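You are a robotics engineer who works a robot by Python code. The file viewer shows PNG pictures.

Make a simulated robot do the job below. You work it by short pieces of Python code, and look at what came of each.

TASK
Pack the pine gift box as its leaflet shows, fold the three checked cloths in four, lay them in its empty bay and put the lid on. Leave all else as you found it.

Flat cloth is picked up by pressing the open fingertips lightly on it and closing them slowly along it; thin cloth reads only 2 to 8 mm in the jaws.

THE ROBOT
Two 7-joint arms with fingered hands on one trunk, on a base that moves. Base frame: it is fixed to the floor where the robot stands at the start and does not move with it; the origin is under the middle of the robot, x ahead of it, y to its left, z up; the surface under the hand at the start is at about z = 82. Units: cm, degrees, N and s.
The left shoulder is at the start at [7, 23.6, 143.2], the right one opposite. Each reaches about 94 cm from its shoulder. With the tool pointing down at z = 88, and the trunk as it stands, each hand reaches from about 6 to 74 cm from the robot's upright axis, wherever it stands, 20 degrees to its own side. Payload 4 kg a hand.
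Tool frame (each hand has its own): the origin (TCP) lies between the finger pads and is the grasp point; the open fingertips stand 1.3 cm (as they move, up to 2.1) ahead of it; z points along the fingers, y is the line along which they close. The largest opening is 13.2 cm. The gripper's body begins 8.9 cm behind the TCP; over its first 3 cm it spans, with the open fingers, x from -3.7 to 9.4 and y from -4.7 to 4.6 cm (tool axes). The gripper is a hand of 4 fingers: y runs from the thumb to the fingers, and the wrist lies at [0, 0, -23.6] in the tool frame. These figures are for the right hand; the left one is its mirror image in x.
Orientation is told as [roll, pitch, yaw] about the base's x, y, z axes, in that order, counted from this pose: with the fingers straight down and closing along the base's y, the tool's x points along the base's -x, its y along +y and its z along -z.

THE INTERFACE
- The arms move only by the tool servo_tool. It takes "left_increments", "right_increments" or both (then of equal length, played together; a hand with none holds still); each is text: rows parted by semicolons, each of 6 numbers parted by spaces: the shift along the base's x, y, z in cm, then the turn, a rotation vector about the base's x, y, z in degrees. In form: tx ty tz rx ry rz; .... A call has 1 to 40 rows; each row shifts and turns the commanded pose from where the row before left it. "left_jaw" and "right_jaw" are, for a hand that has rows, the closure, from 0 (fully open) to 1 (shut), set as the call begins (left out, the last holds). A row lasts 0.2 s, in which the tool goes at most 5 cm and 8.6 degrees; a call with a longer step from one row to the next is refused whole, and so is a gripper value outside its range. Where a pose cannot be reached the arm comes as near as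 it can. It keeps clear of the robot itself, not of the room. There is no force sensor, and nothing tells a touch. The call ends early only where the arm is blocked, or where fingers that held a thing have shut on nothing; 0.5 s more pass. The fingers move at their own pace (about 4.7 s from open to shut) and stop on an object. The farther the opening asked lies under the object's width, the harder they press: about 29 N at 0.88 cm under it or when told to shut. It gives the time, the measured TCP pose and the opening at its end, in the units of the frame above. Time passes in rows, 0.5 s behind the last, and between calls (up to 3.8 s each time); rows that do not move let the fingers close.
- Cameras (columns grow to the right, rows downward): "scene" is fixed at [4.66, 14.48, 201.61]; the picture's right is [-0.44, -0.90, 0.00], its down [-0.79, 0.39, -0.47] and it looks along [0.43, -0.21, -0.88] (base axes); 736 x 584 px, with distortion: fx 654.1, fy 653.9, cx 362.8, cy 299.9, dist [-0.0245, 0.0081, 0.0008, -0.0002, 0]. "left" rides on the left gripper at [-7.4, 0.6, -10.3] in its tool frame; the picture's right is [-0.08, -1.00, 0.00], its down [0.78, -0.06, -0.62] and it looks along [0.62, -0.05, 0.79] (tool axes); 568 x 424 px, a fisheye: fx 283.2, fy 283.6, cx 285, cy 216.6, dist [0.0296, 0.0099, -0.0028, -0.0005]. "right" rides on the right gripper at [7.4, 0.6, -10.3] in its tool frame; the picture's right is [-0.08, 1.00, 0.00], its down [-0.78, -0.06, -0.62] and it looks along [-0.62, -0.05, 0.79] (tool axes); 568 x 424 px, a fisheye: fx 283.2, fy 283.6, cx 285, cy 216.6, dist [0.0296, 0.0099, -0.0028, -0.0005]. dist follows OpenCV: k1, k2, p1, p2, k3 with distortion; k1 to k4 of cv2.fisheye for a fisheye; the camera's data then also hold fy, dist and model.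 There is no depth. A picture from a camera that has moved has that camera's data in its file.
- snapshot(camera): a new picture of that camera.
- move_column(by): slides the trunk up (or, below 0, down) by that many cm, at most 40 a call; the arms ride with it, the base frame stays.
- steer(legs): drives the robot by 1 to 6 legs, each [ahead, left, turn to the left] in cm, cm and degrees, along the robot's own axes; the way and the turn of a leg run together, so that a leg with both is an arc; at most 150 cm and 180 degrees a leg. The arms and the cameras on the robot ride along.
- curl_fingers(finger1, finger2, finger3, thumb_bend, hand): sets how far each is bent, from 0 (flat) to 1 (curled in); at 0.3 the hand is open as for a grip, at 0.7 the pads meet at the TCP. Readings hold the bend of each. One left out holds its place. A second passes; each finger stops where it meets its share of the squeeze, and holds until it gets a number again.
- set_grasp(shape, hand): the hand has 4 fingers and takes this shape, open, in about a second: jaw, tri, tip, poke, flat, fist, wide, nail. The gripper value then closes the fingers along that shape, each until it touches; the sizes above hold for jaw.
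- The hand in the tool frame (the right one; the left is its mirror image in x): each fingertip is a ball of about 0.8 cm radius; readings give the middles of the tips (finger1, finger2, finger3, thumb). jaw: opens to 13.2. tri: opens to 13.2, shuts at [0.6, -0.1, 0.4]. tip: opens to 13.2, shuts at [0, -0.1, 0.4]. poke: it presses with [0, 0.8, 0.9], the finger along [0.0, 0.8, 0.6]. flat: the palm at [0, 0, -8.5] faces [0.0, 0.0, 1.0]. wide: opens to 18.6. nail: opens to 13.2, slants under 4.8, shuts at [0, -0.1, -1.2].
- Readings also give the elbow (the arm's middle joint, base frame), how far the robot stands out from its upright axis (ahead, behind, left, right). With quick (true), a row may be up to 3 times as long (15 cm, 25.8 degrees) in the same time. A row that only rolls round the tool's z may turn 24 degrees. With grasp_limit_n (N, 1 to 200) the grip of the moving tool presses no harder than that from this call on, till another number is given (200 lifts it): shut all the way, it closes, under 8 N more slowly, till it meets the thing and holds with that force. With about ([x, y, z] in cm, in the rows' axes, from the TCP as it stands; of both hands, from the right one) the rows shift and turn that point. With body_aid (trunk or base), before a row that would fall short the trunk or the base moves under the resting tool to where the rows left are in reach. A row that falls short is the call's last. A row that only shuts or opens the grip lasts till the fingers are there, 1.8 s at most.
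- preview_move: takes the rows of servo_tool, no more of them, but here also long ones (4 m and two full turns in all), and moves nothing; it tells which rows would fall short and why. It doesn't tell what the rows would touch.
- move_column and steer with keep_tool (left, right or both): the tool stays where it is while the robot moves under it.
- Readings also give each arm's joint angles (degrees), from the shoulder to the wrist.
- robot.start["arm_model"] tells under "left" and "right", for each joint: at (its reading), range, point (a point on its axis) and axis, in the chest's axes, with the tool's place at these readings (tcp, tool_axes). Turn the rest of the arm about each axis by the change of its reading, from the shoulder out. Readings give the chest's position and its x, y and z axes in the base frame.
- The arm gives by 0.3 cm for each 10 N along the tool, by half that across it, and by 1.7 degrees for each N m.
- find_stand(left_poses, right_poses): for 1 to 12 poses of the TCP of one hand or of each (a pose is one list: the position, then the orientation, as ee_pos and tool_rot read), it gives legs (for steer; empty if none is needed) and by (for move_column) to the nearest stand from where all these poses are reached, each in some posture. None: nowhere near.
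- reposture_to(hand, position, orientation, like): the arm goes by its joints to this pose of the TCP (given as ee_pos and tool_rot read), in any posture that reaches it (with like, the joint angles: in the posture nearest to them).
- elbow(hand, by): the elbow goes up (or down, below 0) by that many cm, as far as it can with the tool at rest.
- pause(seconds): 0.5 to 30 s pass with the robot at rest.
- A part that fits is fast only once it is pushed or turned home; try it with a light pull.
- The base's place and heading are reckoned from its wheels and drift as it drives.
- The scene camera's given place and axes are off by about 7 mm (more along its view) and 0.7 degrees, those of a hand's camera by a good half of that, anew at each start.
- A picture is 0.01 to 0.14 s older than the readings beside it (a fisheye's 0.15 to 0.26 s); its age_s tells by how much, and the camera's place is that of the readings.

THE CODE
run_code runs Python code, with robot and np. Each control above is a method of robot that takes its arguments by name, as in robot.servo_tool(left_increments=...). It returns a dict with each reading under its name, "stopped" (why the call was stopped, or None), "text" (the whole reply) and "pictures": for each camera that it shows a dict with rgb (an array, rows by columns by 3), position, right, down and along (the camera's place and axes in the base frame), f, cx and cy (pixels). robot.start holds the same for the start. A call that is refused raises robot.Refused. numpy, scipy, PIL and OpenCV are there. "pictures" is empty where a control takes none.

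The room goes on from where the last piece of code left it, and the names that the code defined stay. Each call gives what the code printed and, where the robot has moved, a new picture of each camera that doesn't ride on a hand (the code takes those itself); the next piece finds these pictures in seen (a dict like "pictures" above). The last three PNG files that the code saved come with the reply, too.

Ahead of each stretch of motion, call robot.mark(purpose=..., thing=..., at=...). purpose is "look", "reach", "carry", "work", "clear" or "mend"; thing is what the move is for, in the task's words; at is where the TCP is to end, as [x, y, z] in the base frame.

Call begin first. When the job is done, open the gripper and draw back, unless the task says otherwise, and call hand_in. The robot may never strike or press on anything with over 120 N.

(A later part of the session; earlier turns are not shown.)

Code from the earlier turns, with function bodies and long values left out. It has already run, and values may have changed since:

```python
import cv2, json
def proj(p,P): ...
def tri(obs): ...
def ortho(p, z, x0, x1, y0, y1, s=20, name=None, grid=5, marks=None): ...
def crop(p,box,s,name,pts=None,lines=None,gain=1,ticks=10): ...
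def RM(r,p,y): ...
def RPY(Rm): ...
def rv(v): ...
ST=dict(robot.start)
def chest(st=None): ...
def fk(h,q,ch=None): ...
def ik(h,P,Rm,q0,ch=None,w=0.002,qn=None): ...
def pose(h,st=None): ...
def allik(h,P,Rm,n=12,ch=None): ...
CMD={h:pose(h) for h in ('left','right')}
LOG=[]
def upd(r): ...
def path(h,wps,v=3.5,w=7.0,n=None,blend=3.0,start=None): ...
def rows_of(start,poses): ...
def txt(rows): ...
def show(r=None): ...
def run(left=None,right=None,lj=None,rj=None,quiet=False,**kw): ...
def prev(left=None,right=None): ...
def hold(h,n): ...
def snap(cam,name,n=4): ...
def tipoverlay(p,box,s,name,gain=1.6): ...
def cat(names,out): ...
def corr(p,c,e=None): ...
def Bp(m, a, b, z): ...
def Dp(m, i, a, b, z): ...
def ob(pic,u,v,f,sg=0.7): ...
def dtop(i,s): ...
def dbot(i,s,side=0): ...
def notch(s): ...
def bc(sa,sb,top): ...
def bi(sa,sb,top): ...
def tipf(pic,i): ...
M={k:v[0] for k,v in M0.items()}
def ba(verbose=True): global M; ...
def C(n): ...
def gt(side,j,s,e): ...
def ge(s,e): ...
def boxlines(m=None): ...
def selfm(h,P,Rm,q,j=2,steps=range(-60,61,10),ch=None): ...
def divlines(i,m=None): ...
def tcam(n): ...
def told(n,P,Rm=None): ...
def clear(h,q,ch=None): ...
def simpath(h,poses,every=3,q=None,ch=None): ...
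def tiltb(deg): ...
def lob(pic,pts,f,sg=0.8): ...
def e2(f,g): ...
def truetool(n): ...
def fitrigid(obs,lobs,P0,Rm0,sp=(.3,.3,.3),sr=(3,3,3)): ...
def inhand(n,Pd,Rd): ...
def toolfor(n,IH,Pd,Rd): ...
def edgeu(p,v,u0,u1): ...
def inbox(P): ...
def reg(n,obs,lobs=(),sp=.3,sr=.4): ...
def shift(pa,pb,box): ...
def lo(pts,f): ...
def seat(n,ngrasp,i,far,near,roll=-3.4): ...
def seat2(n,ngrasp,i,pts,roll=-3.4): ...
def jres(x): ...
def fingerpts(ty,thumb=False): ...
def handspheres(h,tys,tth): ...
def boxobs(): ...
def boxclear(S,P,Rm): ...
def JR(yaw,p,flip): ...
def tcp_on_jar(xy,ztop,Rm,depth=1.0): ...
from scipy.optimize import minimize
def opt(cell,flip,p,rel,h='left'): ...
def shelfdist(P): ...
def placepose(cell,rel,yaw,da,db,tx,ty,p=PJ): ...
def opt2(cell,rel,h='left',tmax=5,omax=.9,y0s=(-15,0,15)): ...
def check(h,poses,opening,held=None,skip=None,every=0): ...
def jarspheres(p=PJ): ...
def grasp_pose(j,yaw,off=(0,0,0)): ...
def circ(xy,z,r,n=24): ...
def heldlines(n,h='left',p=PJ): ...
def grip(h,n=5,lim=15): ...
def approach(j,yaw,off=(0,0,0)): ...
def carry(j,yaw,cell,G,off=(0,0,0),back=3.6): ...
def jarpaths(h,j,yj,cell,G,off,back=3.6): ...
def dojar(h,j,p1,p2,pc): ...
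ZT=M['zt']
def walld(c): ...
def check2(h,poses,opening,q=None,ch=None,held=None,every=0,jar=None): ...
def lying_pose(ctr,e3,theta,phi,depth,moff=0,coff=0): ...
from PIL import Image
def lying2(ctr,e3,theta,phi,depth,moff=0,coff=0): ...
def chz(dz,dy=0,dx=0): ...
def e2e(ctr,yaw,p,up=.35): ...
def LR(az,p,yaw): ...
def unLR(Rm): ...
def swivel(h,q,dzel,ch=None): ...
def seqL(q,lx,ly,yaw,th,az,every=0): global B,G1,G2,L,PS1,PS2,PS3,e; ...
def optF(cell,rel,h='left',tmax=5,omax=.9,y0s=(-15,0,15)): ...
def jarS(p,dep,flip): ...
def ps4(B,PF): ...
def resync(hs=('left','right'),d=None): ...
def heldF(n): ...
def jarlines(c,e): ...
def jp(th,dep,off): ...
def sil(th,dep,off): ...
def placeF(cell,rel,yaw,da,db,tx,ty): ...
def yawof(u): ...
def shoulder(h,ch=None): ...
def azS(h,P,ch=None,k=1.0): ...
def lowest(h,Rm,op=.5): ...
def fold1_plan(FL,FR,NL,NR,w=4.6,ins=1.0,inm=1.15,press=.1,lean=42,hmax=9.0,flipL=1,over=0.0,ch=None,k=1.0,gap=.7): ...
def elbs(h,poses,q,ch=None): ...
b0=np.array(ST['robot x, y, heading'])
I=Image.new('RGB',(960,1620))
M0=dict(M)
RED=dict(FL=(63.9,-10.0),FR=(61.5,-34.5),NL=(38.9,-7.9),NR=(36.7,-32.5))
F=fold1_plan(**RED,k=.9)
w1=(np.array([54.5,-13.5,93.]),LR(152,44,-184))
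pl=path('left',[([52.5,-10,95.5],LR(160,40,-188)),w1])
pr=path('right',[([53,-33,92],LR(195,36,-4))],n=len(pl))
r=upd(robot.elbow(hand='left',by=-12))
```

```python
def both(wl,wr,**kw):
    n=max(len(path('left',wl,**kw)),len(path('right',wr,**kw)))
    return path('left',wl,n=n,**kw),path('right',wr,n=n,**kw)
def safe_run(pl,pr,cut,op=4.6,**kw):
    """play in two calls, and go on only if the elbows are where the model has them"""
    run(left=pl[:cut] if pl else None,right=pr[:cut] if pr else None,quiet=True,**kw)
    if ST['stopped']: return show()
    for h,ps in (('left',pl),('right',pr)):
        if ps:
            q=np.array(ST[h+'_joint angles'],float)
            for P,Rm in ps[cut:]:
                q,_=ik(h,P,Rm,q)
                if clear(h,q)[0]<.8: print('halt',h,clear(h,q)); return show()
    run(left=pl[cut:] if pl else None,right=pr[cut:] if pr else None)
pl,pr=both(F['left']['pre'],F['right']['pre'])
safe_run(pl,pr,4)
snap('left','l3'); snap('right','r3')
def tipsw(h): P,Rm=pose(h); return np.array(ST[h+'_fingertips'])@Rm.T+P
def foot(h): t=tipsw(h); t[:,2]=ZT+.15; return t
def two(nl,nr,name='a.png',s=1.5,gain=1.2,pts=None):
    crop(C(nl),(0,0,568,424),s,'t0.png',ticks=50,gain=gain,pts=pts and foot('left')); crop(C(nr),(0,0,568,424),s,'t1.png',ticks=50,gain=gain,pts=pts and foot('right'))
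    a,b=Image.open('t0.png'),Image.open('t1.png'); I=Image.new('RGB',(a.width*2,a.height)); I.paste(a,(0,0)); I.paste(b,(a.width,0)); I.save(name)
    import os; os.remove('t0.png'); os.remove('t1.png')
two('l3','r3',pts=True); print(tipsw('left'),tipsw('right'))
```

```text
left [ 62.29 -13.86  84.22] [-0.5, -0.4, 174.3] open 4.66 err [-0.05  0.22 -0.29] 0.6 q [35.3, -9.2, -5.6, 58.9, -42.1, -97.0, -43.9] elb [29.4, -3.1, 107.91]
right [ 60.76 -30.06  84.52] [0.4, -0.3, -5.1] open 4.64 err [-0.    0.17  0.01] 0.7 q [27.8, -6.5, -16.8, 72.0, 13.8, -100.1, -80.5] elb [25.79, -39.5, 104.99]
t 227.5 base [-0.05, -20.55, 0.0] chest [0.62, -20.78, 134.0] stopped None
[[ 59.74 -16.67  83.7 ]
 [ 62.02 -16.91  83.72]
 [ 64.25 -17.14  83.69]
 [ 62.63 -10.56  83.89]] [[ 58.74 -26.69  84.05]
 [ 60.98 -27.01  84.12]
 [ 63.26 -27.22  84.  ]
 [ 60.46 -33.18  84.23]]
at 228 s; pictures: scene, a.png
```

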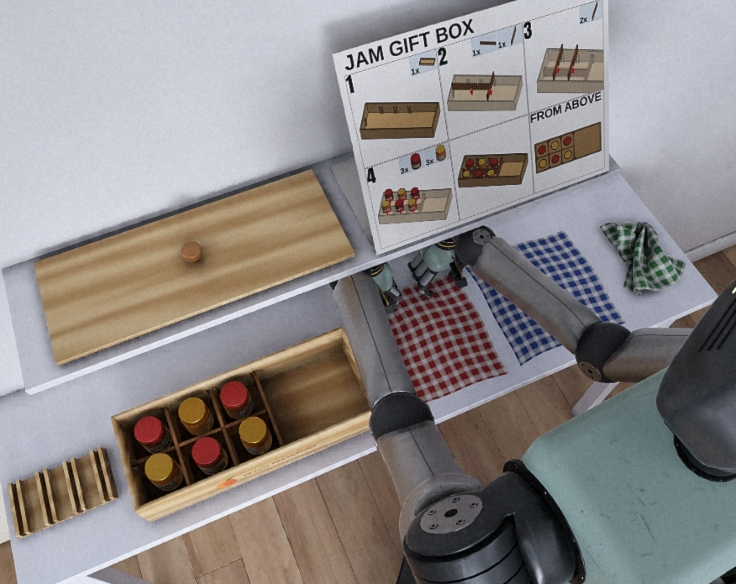

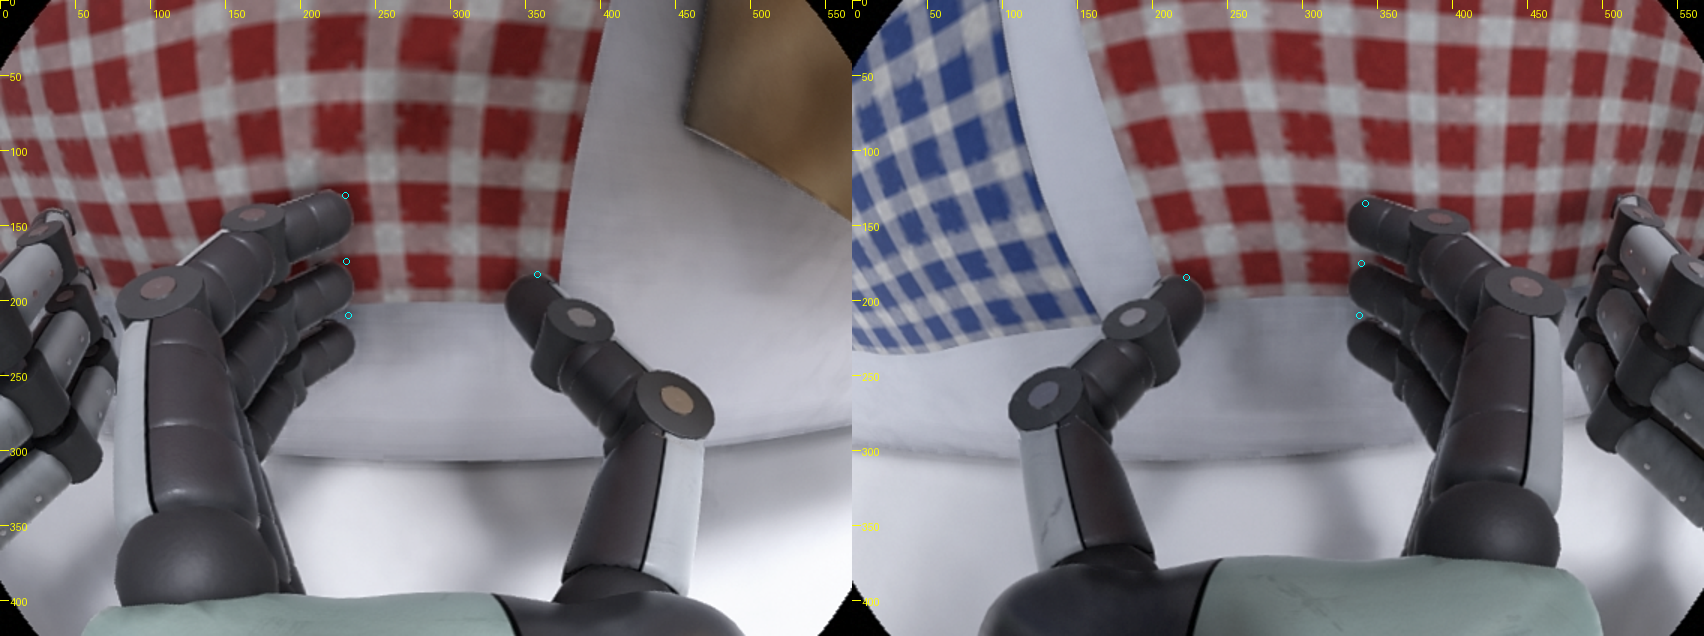

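```python
def simreg(ref,n,z,x0,x1,y0,y1,s=12,t0=(0,0)):
    """scale and shift of the hand's picture against a reference picture, on the plane z"""
    g=lambda im:cv2.GaussianBlur(im[...,1].astype(np.float32),(0,0),2.0)-cv2.GaussianBlur(im[...,1].astype(np.float32),(0,0),14)
    pr_,pn=C(ref),C(n); cam=pn['position']
    xs=np.arange(x0,x1,1/s); ys=np.arange(y0,y1,1/s); X,Y=np.meshgrid(xs,ys,indexing='ij')
    def warp(p,X,Y):
        uv=proj(p,np.stack([X,Y,np.full_like(X,z)],-1)).astype(np.float32); return cv2.remap(p['rgb'],uv[...,0],uv[...,1],cv2.INTER_LINEAR)
    a=g(warp(pn,X,Y)); a/=a.std()
    def f(x):
        c,s_=np.cos(x[3]*.01),np.sin(x[3]*.01); dx,dy=(X-cam[0])*(1+x[2]*.01),(Y-cam[1])*(1+x[2]*.01)
        b=g(warp(pr_,cam[0]+c*dx-s_*dy+x[0],cam[1]+s_*dx+c*dy+x[1])); return -(a*b).mean()/b.std()
    r=minimize(f,[t0[0],t0[1],0,0],method='Nelder-Mead',options=dict(initial_simplex=np.array([t0[0],t0[1],0,0])+np.vstack([np.zeros(4),np.diag([.3,.3,2,1])]),xatol=.01,fatol=1e-4))
    print(n,'true-told xy',np.round(r.x[:2],2),'height',round(r.x[2]*.01*(cam[2]-z),2),'turn',round(np.degrees(r.x[3]*.01),1),'corr',round(-r.fun,2)); return r.x
simreg('s_now','l3',ZT+.15,54,60,-22,-10.5,t0=(0,.6)); simreg('s_now','r3',ZT+.15,52.5,58.5,-33.5,-22,t0=(0,.6))
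simreg('s_now','l2',ZT+.15,51,61,-32,-11,t0=(0,.6)); simreg('s_now','r2',ZT+.15,45,52,-32,-16,t0=(0,.6))
```

```text
l3 true-told xy [-0.37  0.39] height 0.03 turn 0.4 corr 0.95
r3 true-told xy [0.08 0.21] height -0.01 turn 0.1 corr 0.99
l2 true-told xy [-0.33  0.08] height -0.2 turn 1.1 corr 0.99
r2 true-told xy [0.1  0.56] height 0.13 turn 0.1 corr 1.0
at 228 s; pictures: none, as the robot has not moved
```

```python
robot.mark(purpose='work',thing='pinch the far corners of the red cloth',at=[62.4,-15.6,83.7])
PL0=(CMD['left'][0]+[.15,-.2,-.72],rv([0,0,3])@rv([-1.3,0,0])@CMD['left'][1])
PR0=(CMD['right'][0]+[-.4,-.05,-1.05],rv([0,0,2])@rv([1.5,0,0])@CMD['right'][1])
run(left=path('left',[PL0],n=3,blend=1.5),right=path('right',[PR0],n=3,blend=1.5))
print(tipsw('left'),tipsw('right'))
def lin(A,d,n): return [(A[0]+np.array(d)*(i+1)/n,A[1]) for i in range(n)]
pl=lin(PL0,[-.1,-1.6,0],7); pr=lin(PR0,[0,1.6,0],7)
run(left=pl+[pl[-1]]*3,right=pr+[pr[-1]]*3,lj=1.0,rj=1.0,grasp_limit_n=15)
print(ST['left_fingertips'],ST['right_fingertips'])
snap('left','l4'); snap('right','r4'); two('l4','r4')
```

```text
left [ 62.48 -14.07  83.79] [0.9, -0.2, 177.6] open 4.73 err [-0.01  0.21 -0.  ] 0.5 q [35.4, -9.1, -5.3, 57.9, -40.4, -95.3, -42.6] elb [29.51, -2.99, 108.0]
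right [ 60.33 -30.13  83.78] [1.3, -0.1, -3.4] open 4.66 err [-0.03  0.15  0.32] 0.4 q [26.7, -6.9, -15.2, 72.1, 12.6, -99.1, -82.3] elb [25.31, -39.29, 104.7]
t 228.4 base [-0.05, -20.54, 0.0] chest [0.43, -20.78, 134.05] stopped None
[[ 60.09 -17.03  83.34]
 [ 62.39 -17.15  83.37]
 [ 64.63 -17.24  83.34]
 [ 62.65 -10.76  83.49]] [[ 58.21 -26.82  83.37]
 [ 60.46 -27.06  83.43]
 [ 62.74 -27.21  83.3 ]
 [ 60.12 -33.26  83.44]]
left [ 62.4  -15.73  83.89] [1.0, -0.1, 177.5] open 0.0 err [0.01 0.15 0.1 ] 0.4 q [36.0, -10.0, -6.9, 56.7, -39.4, -94.6, -41.7] elb [29.69, -3.6, 108.3]
right [ 60.34 -28.58  83.92] [1.4, -0.2, -3.5] open 0.0 err [-0.02  0.1   0.46] 0.4 q [27.4, -7.9, -16.5, 70.9, 12.8, -98.7, -81.0] elb [25.6, -38.71, 105.01]
t 230.9 base [-0.05, -20.55, 0.0] chest [0.37, -20.77, 134.0] stopped None
[[-2.26, 0.09, 0.56], [-0.07, 0.31, 0.57], [2.39, 0.07, 0.42], [-0.04, -1.51, 0.43]] [[2.33, 0.03, 0.64], [-0.02, 0.44, 0.68], [-2.24, 0.13, 0.55], [0.02, -1.24, 0.55]]
at 232 s; pictures: scene, a.png
```

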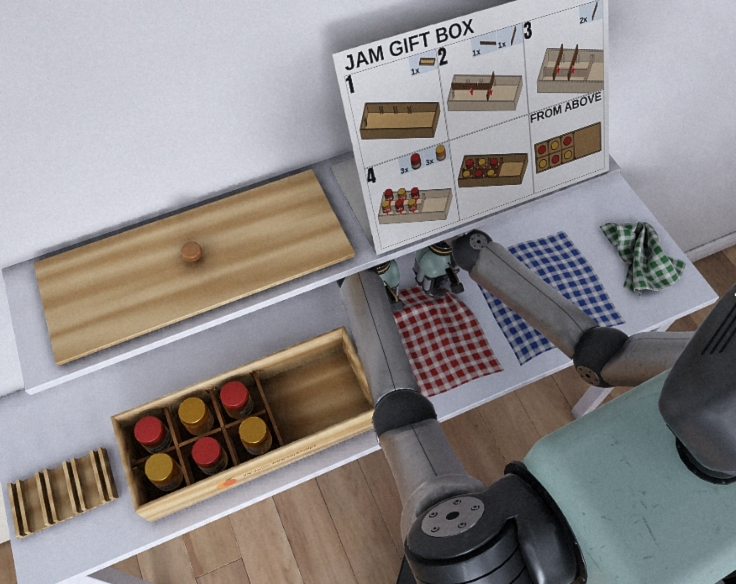

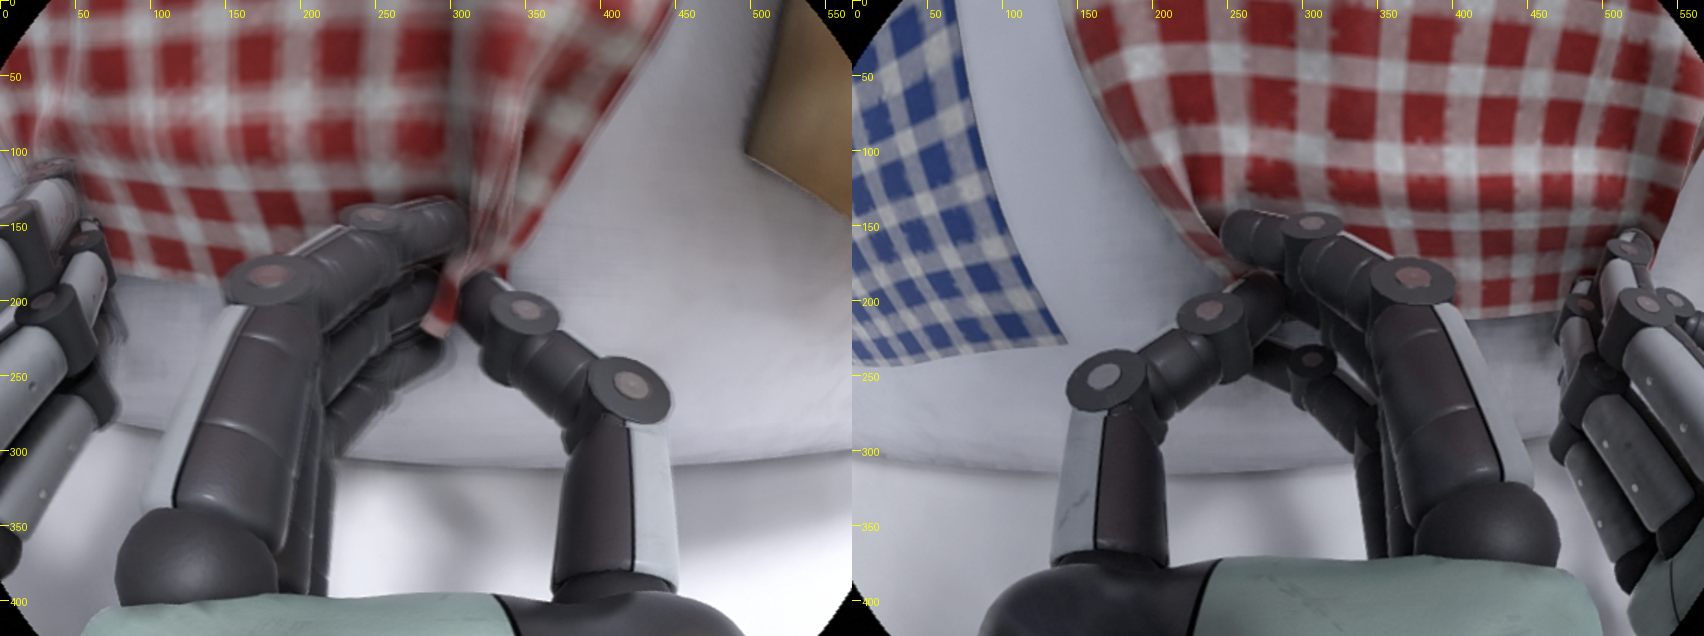

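```python
snap('left','l4'); snap('right','r4'); snap('scene','s4')
crop(C('l4'),(0,0,568,424),2.2,'a.png',ticks=50,gain=1.5)
crop(C('r4'),(120,60,420,300),4,'b.png',ticks=50,gain=1.7)
crop(C('s4'),(330,230,540,430),5,'c.png',ticks=50,gain=1.3)
```

```text
at 232 s; pictures: a.png, b.png, c.png
```

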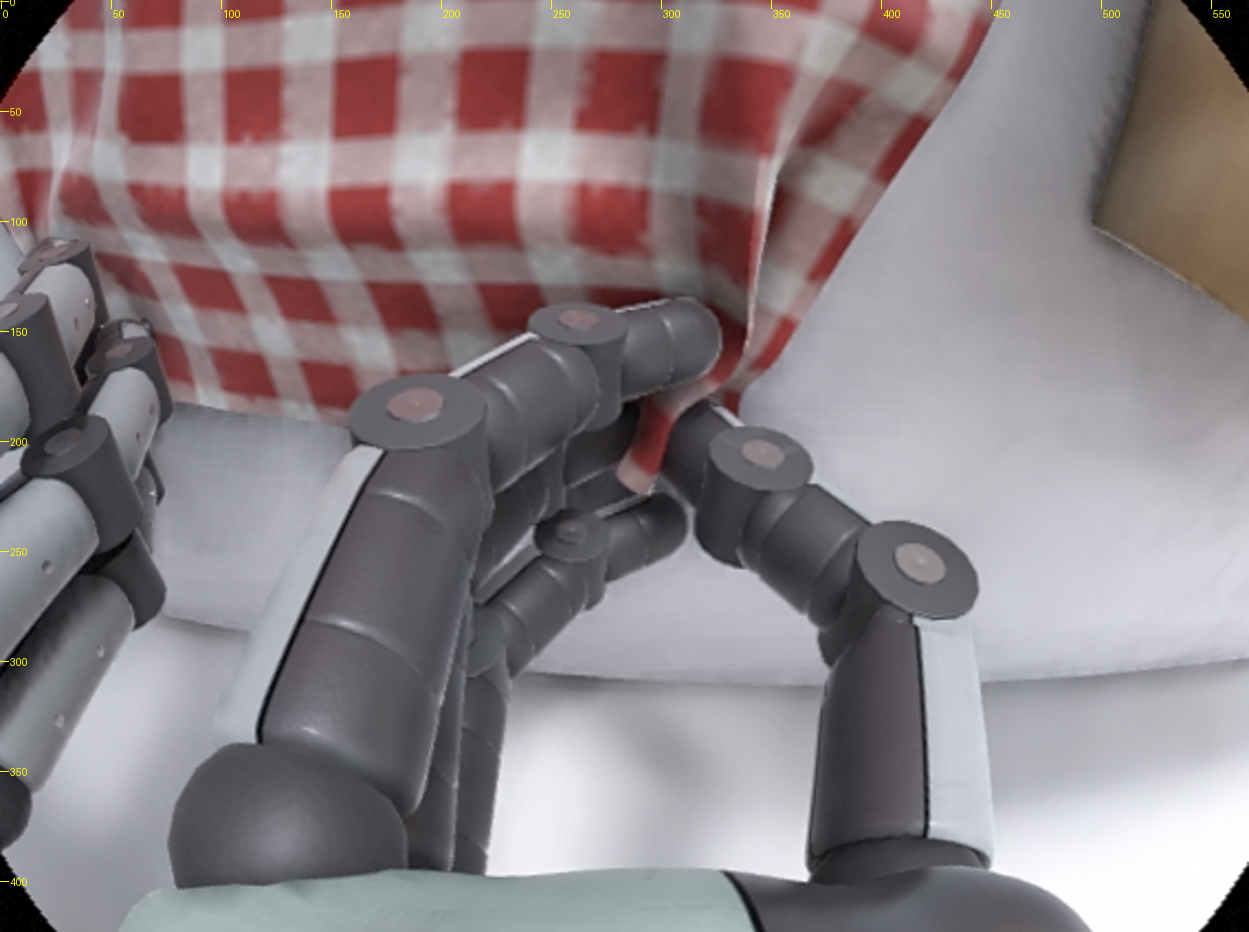

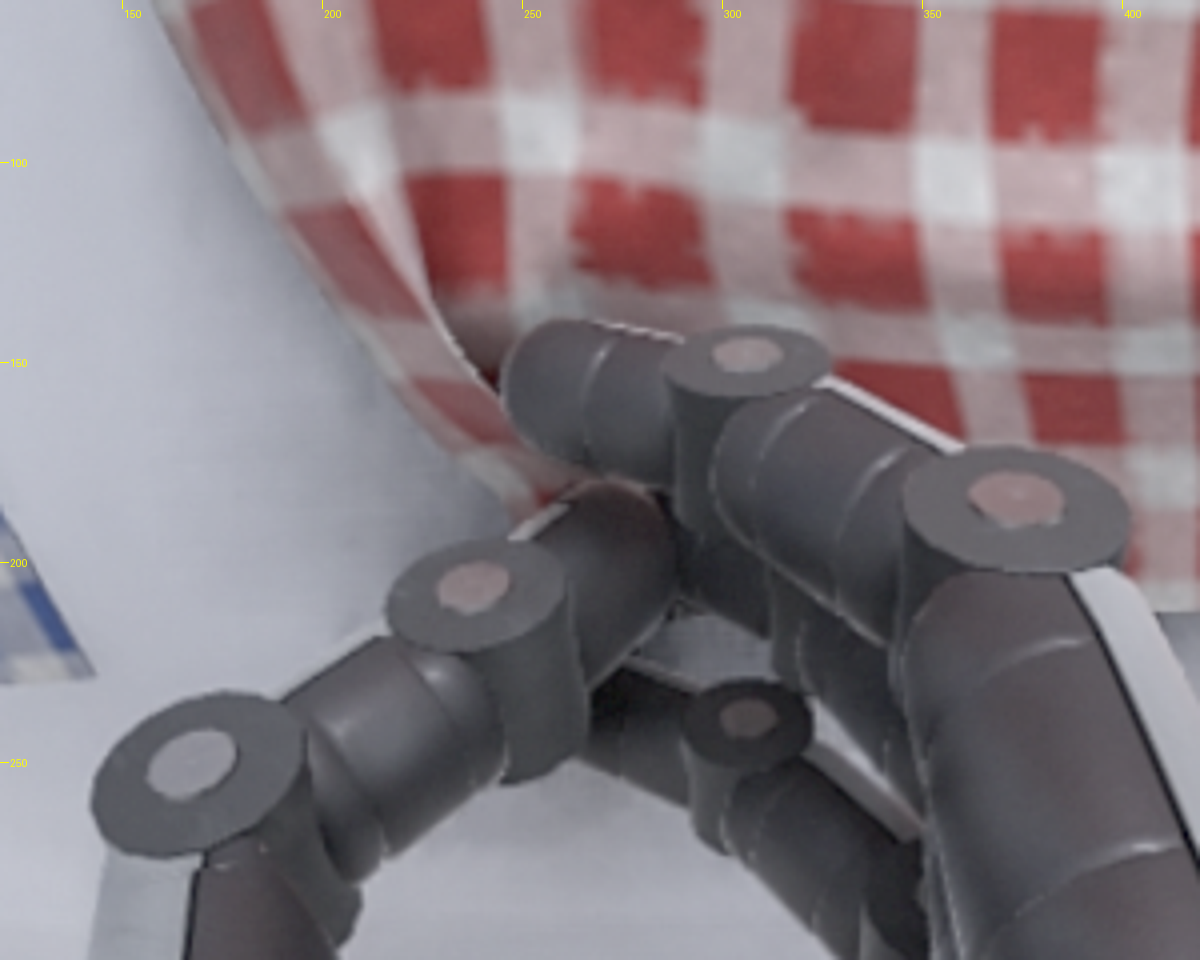

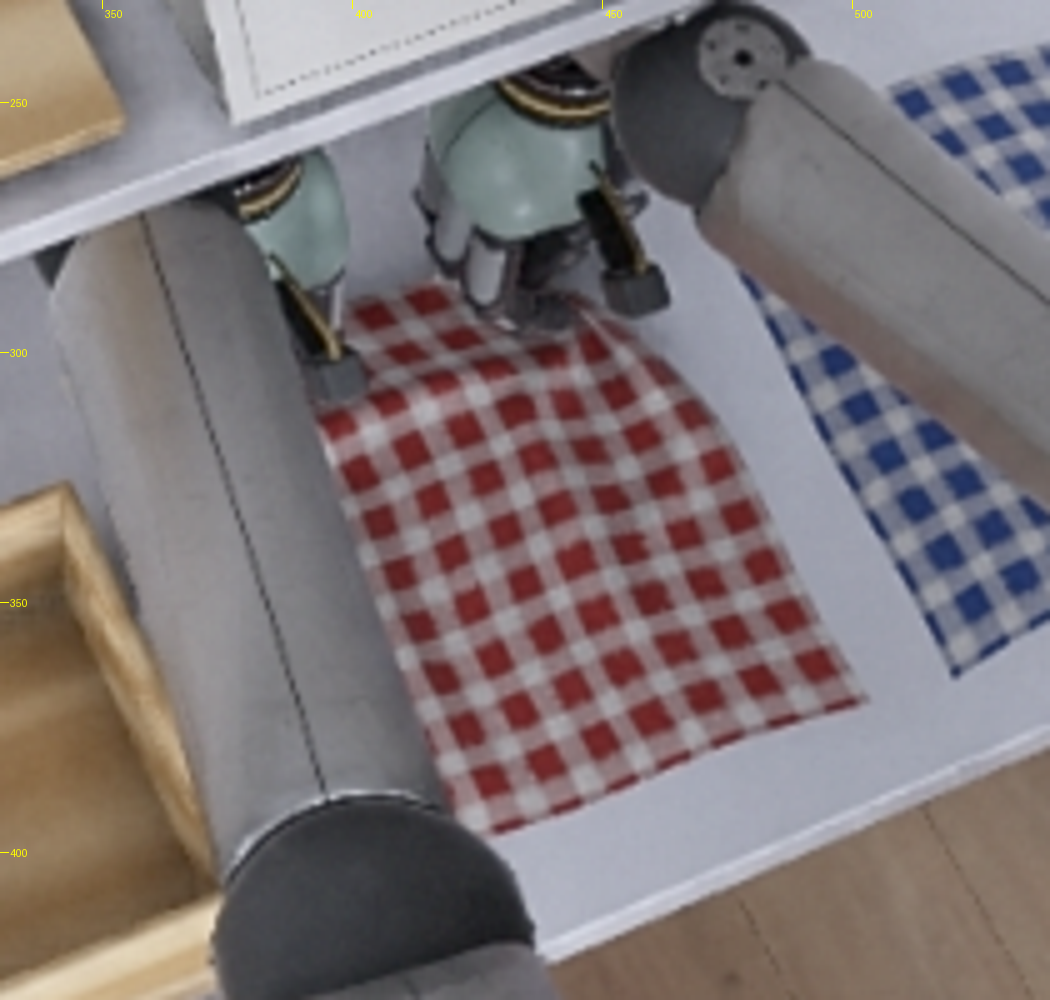

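```python
robot.mark(purpose='work',thing='fold the red cloth in half',at=[40,-14,85.5])
wl=[(CMD['left'][0]+[-1.0,.2,2.3],LR(160,10,-182.5),1.0)]; wr=[(CMD['right'][0]+[-1.0,-.2,2.3],LR(195,10,-3.4),1.0)]
pl,pr=both(wl,wr,blend=2); check2('left',pl,.5); check2('right',pr,.5)
run(left=pl,right=pr); print(ST['left_fingertips'],ST['right_fingertips'])
snap('left','l5'); snap('right','r5'); snap('scene','s5'); two('l5','r5',gain=1.4)
crop(C('s5'),(330,230,540,430),5,'c.png',ticks=50,gain=1.3)
```

```text
{'shelf': (2.1, 4), 'box': (4.3, 4), 'wall': (7.0, 0), 'table': (0.4, 0), 'jars': (24.9, 3), 'ik': (0.0, 4), 'q6': (94, 2), 'lim': (13.3, 0)}
{'shelf': (2.5, 4), 'box': (16.7, 0), 'wall': (8.2, 0), 'table': (0.1, 0), 'jars': (38.1, 0), 'ik': (0.0, 4), 'q6': (98, 0), 'lim': (14.9, 0)}
left [ 61.34 -15.53  85.82] [2.7, 9.1, 177.8] open 0.0 err [-0.05  0.15 -0.27] 0.6 q [26.6, -8.6, -8.0, 74.8, -43.1, -93.9, -38.9] elb [25.2, -2.78, 104.79]
right [ 59.25 -28.74  85.79] [3.3, -9.4, -3.6] open 0.0 err [-0.11  0.14  0.03] 0.2 q [19.4, -4.7, -19.7, 86.1, 13.6, -95.9, -79.8] elb [21.38, -40.39, 102.5]
t 233.3 base [-0.05, -20.55, 0.0] chest [0.56, -20.79, 133.99] stopped None
[[-2.38, -0.8, 0.26], [0.0, 0.68, 0.81], [2.24, -0.79, 0.13], [0.05, -0.9, 0.35]] [[2.22, -0.51, 0.23], [0.1, 0.68, 0.7], [-2.36, -0.43, 0.24], [0.0, -0.43, 0.1]]
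at 233 s; pictures: scene, a.png, c.png
```

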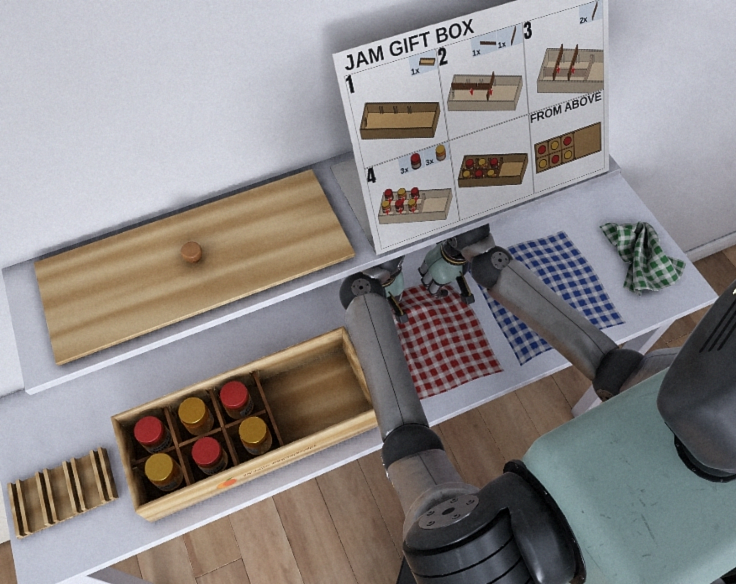

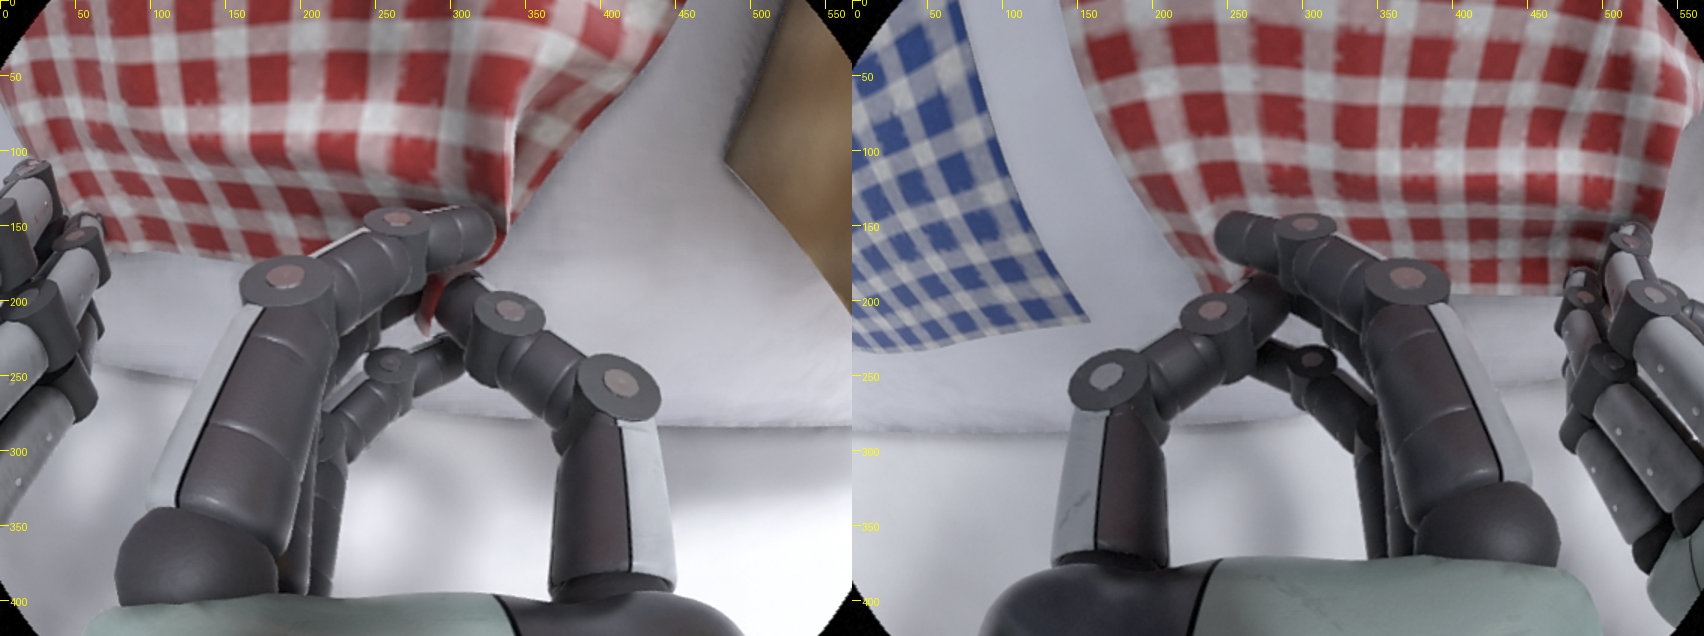

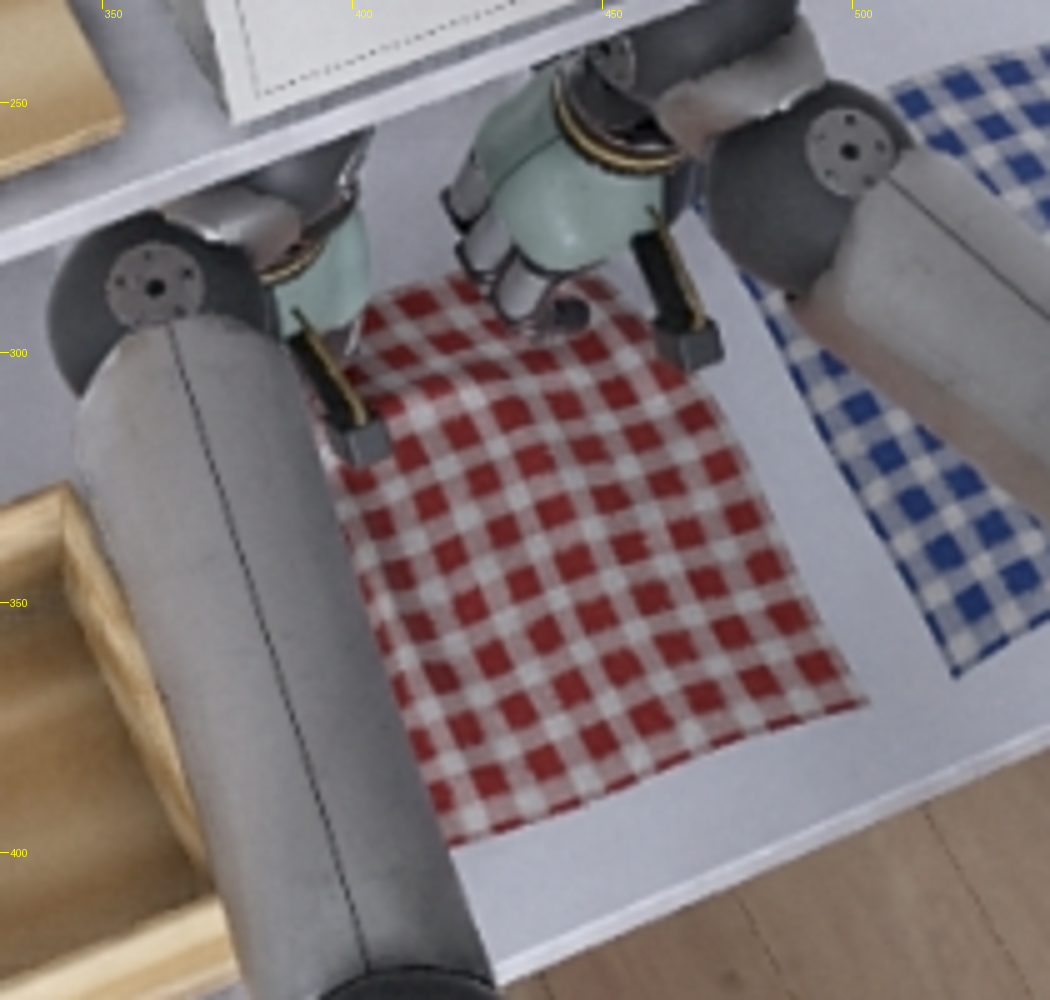

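```python
robot.mark(purpose='mend',thing='far right corner of the red cloth',at=[59.3,-28.2,83.6])
HR=(np.array([59.6,-28.6,85.0]),LR(195,2,8))
ps=path('right',[HR],n=8,blend=2); check2('right',ps,4.6)
run(right=ps,rj=.65)
snap('right','r6'); crop(C('r6'),(0,0,568,424),2,'a.png',ticks=50,gain=1.4,pts=foot('right'))
ortho(C('r6'),ZT+.3,48,68,-38,-14,s=36,name='b.png',grid=2,marks=list(foot('right')))
```

```text
{'shelf': (2.5, 0), 'box': (16.3, 7), 'wall': (8.7, 7), 'table': (1.4, 6), 'jars': (37.8, 5), 'ik': (0.0, 7), 'q6': (100, 7), 'lim': (15.0, 7)}
left [ 61.37 -15.5   85.82] [2.7, 9.1, 177.8] open 0.0 err [-0.02  0.18 -0.27] 0.6 q [26.6, -8.6, -8.0, 74.8, -43.1, -93.9, -39.0] elb [25.2, -2.89, 104.81]
right [ 59.51 -28.45  85.01] [0.4, -2.1, 8.2] open 4.55 err [-0.09  0.15  0.01] 0.3 q [24.8, -6.7, -17.6, 77.1, 7.5, -100.4, -86.9] elb [24.21, -39.29, 104.1]
t 235.2 base [-0.05, -20.55, 0.0] chest [0.58, -20.78, 133.99] stopped None
at 235 s; pictures: scene, a.png, b.png
```

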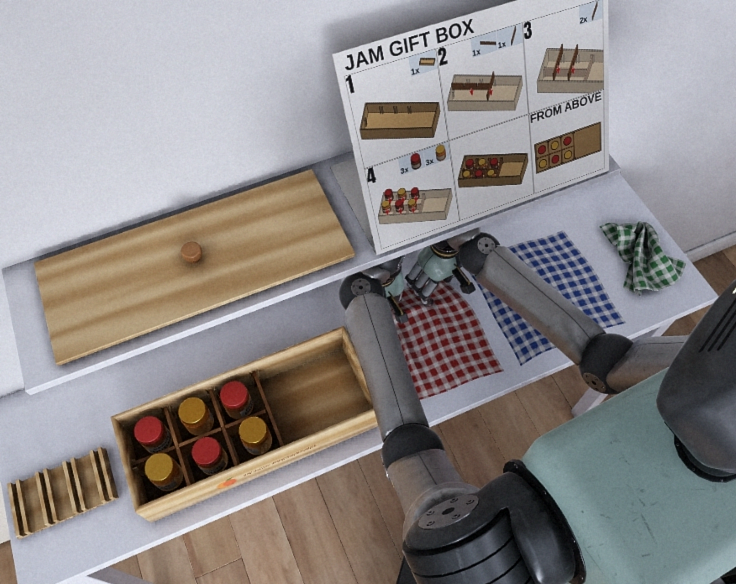

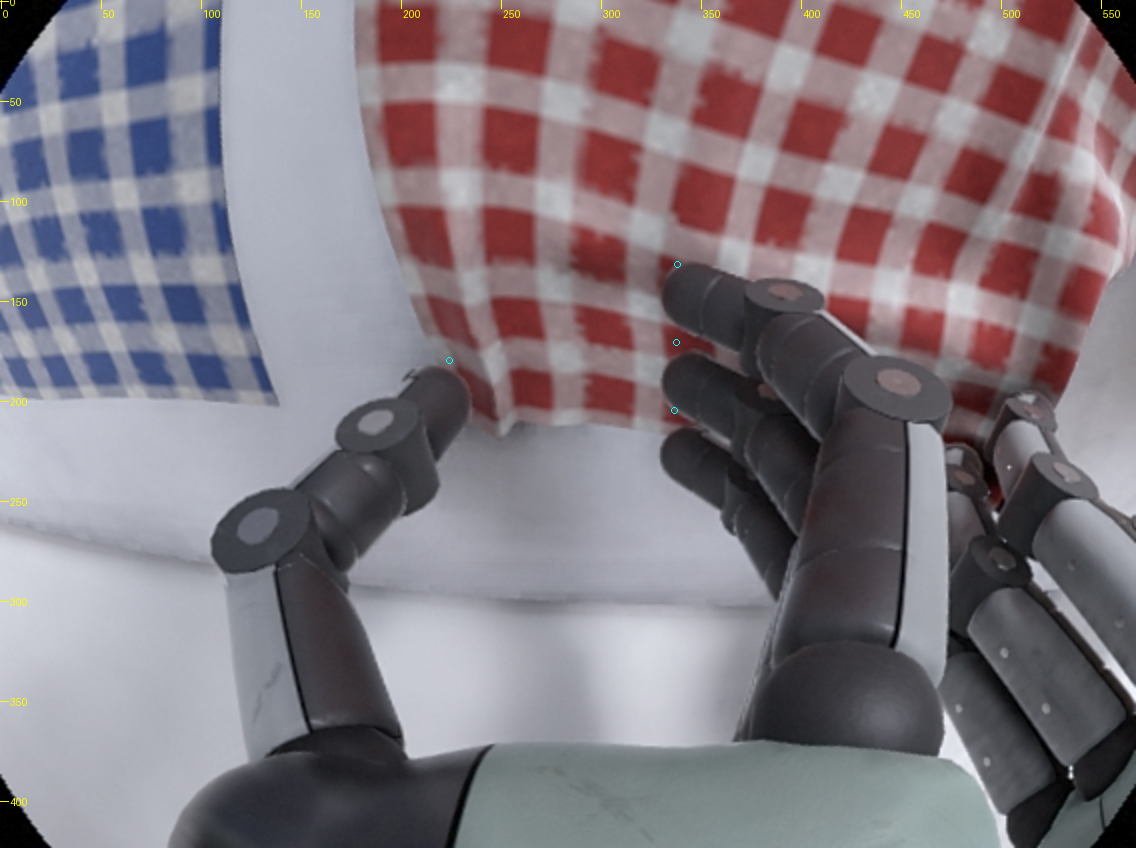

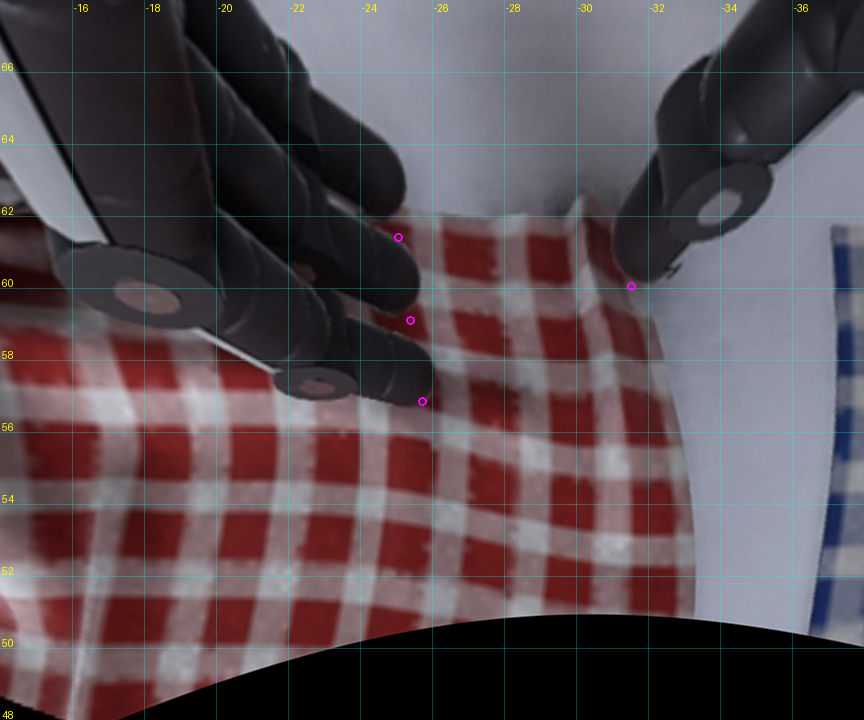

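```python
PR0=(np.array([59.4,-28.7,83.6]),rv([0,0,5])@rv([.8,0,0])@RM(0,0,0))
run(right=path('right',[PR0],n=3,blend=1.5),quiet=True); print(pose('right')[0]-PR0[0],tipsw('right'))
pr=hold('right',1)+lin(PR0,[0,-.8,0],7)
run(right=pr+[pr[-1]]*4,rj=1.0,grasp_limit_n=10)
print(ST['left_fingertips'],ST['right_fingertips'])
snap('right','r7'); snap('right','r7'); crop(C('r7'),(0,0,568,424),2,'a.png',ticks=50,gain=1.4)
```

```text
[-0.01  0.15  0.2 ] [[ 56.86 -25.72  83.3 ]
 [ 59.12 -25.48  83.38]
 [ 61.43 -25.27  83.37]
 [ 59.75 -31.66  83.35]]
left [ 61.34 -15.51  85.83] [2.8, 9.1, 177.8] open 0.0 err [-0.05  0.17 -0.26] 0.5 q [26.7, -8.6, -8.0, 74.7, -43.0, -93.9, -39.0] elb [25.29, -2.91, 104.8]
right [ 59.43 -29.15  83.92] [1.2, -0.5, 5.4] open 0.0 err [0.03 0.35 0.32] 0.8 q [25.2, -7.2, -15.5, 74.6, 8.0, -99.9, -86.2] elb [24.49, -39.19, 104.2]
t 241.0 base [-0.05, -20.55, 0.0] chest [0.51, -20.75, 134.0] stopped None
[[-2.31, -0.72, 0.15], [0.0, 0.68, 0.81], [2.24, -0.79, 0.13], [-0.02, -0.84, 0.16]] [[2.3, -0.55, 0.3], [-0.05, 0.86, 0.66], [-2.27, -0.38, 0.37], [0.03, -0.92, 0.43]]
at 241 s; pictures: scene, a.png
```

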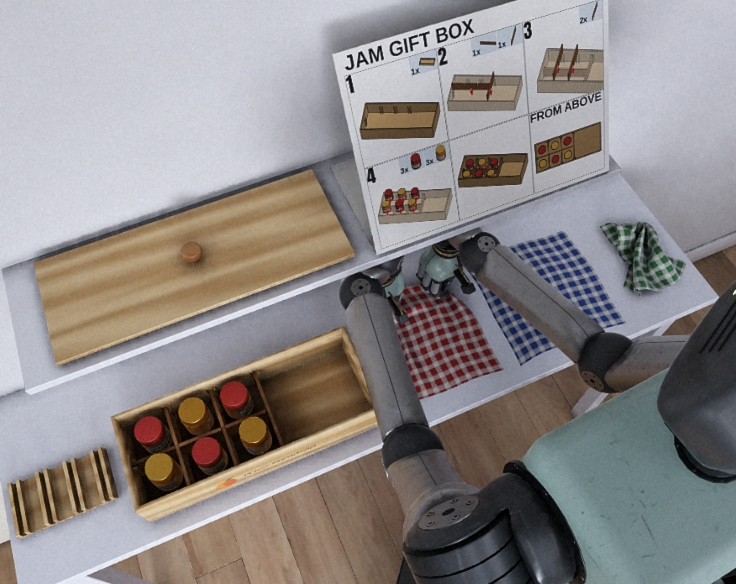

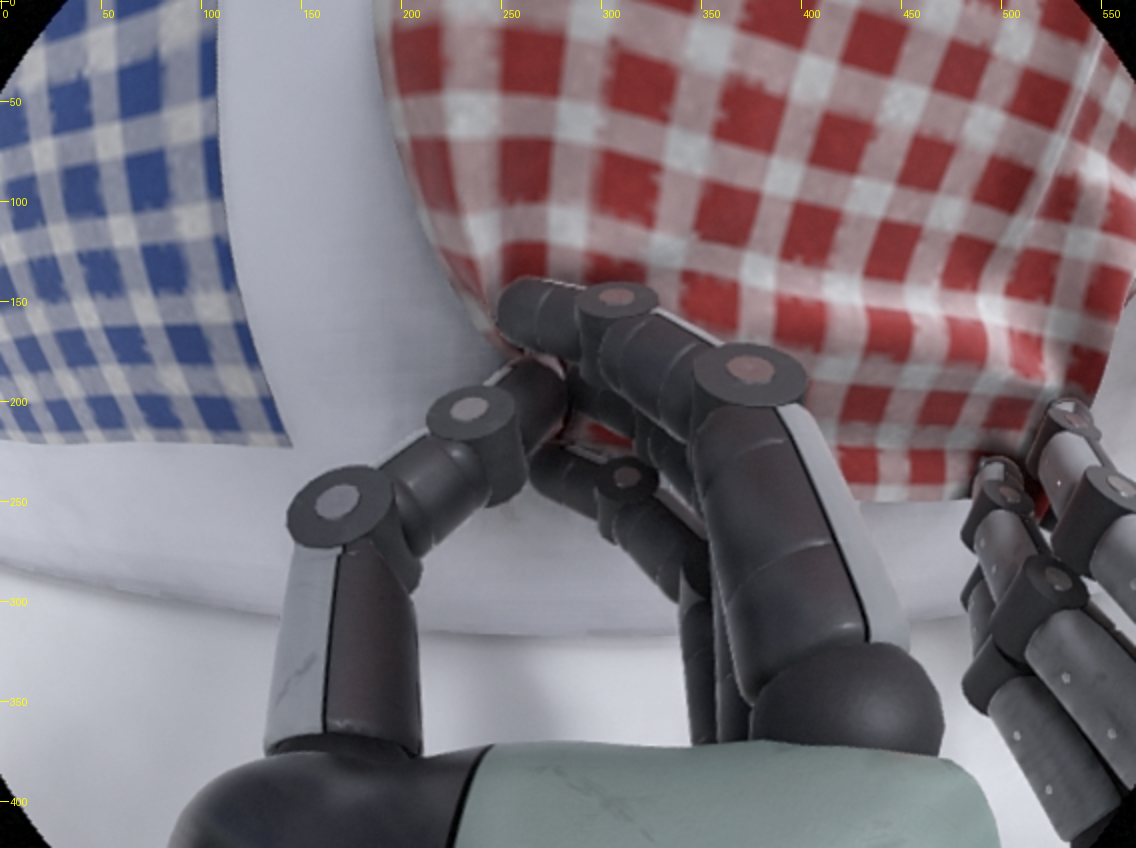

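```python
crop(C('r7'),(190,110,370,270),6,'b.png',ticks=50,gain=1.8)
robot.mark(purpose='work',thing='fold the red cloth in half',at=[38,-27,85.5])
pr=path('right',[(CMD['right'][0]+[-.6,.3,2.2],LR(195,9,2),.8)],blend=2); check2('right',pr,.5)
run(right=pr); print(ST['right_fingertips'])
snap('right','r8'); snap('scene','s8'); crop(C('r8'),(0,0,568,424),2,'a.png',ticks=50,gain=1.4)
crop(C('s8'),(330,230,540,430),5,'c.png',ticks=50,gain=1.3)
```

```text
{'shelf': (2.3, 4), 'box': (17.4, 3), 'wall': (8.8, 0), 'table': (0.2, 0), 'jars': (38.7, 3), 'ik': (0.0, 4), 'lim': (15.7, 0)}
left [ 61.36 -15.51  85.82] [2.7, 9.0, 177.8] open 0.0 err [-0.03  0.17 -0.27] 0.6 q [26.7, -8.6, -8.0, 74.7, -43.1, -93.9, -39.0] elb [25.29, -2.91, 104.8]
right [ 58.75 -29.03  85.87] [2.0, -8.9, 2.0] open 0.0 err [-0.05  0.17  0.07] 0.2 q [19.0, -4.5, -18.9, 86.9, 10.0, -97.1, -82.4] elb [21.21, -40.61, 102.28]
t 242.4 base [-0.05, -20.55, 0.0] chest [0.55, -20.78, 133.99] stopped None
[[2.3, -0.55, 0.3], [-0.05, 0.86, 0.66], [-2.27, -0.38, 0.37], [0.03, -0.82, 0.42]]
at 242 s; pictures: scene, b.png, a.png, c.png
```

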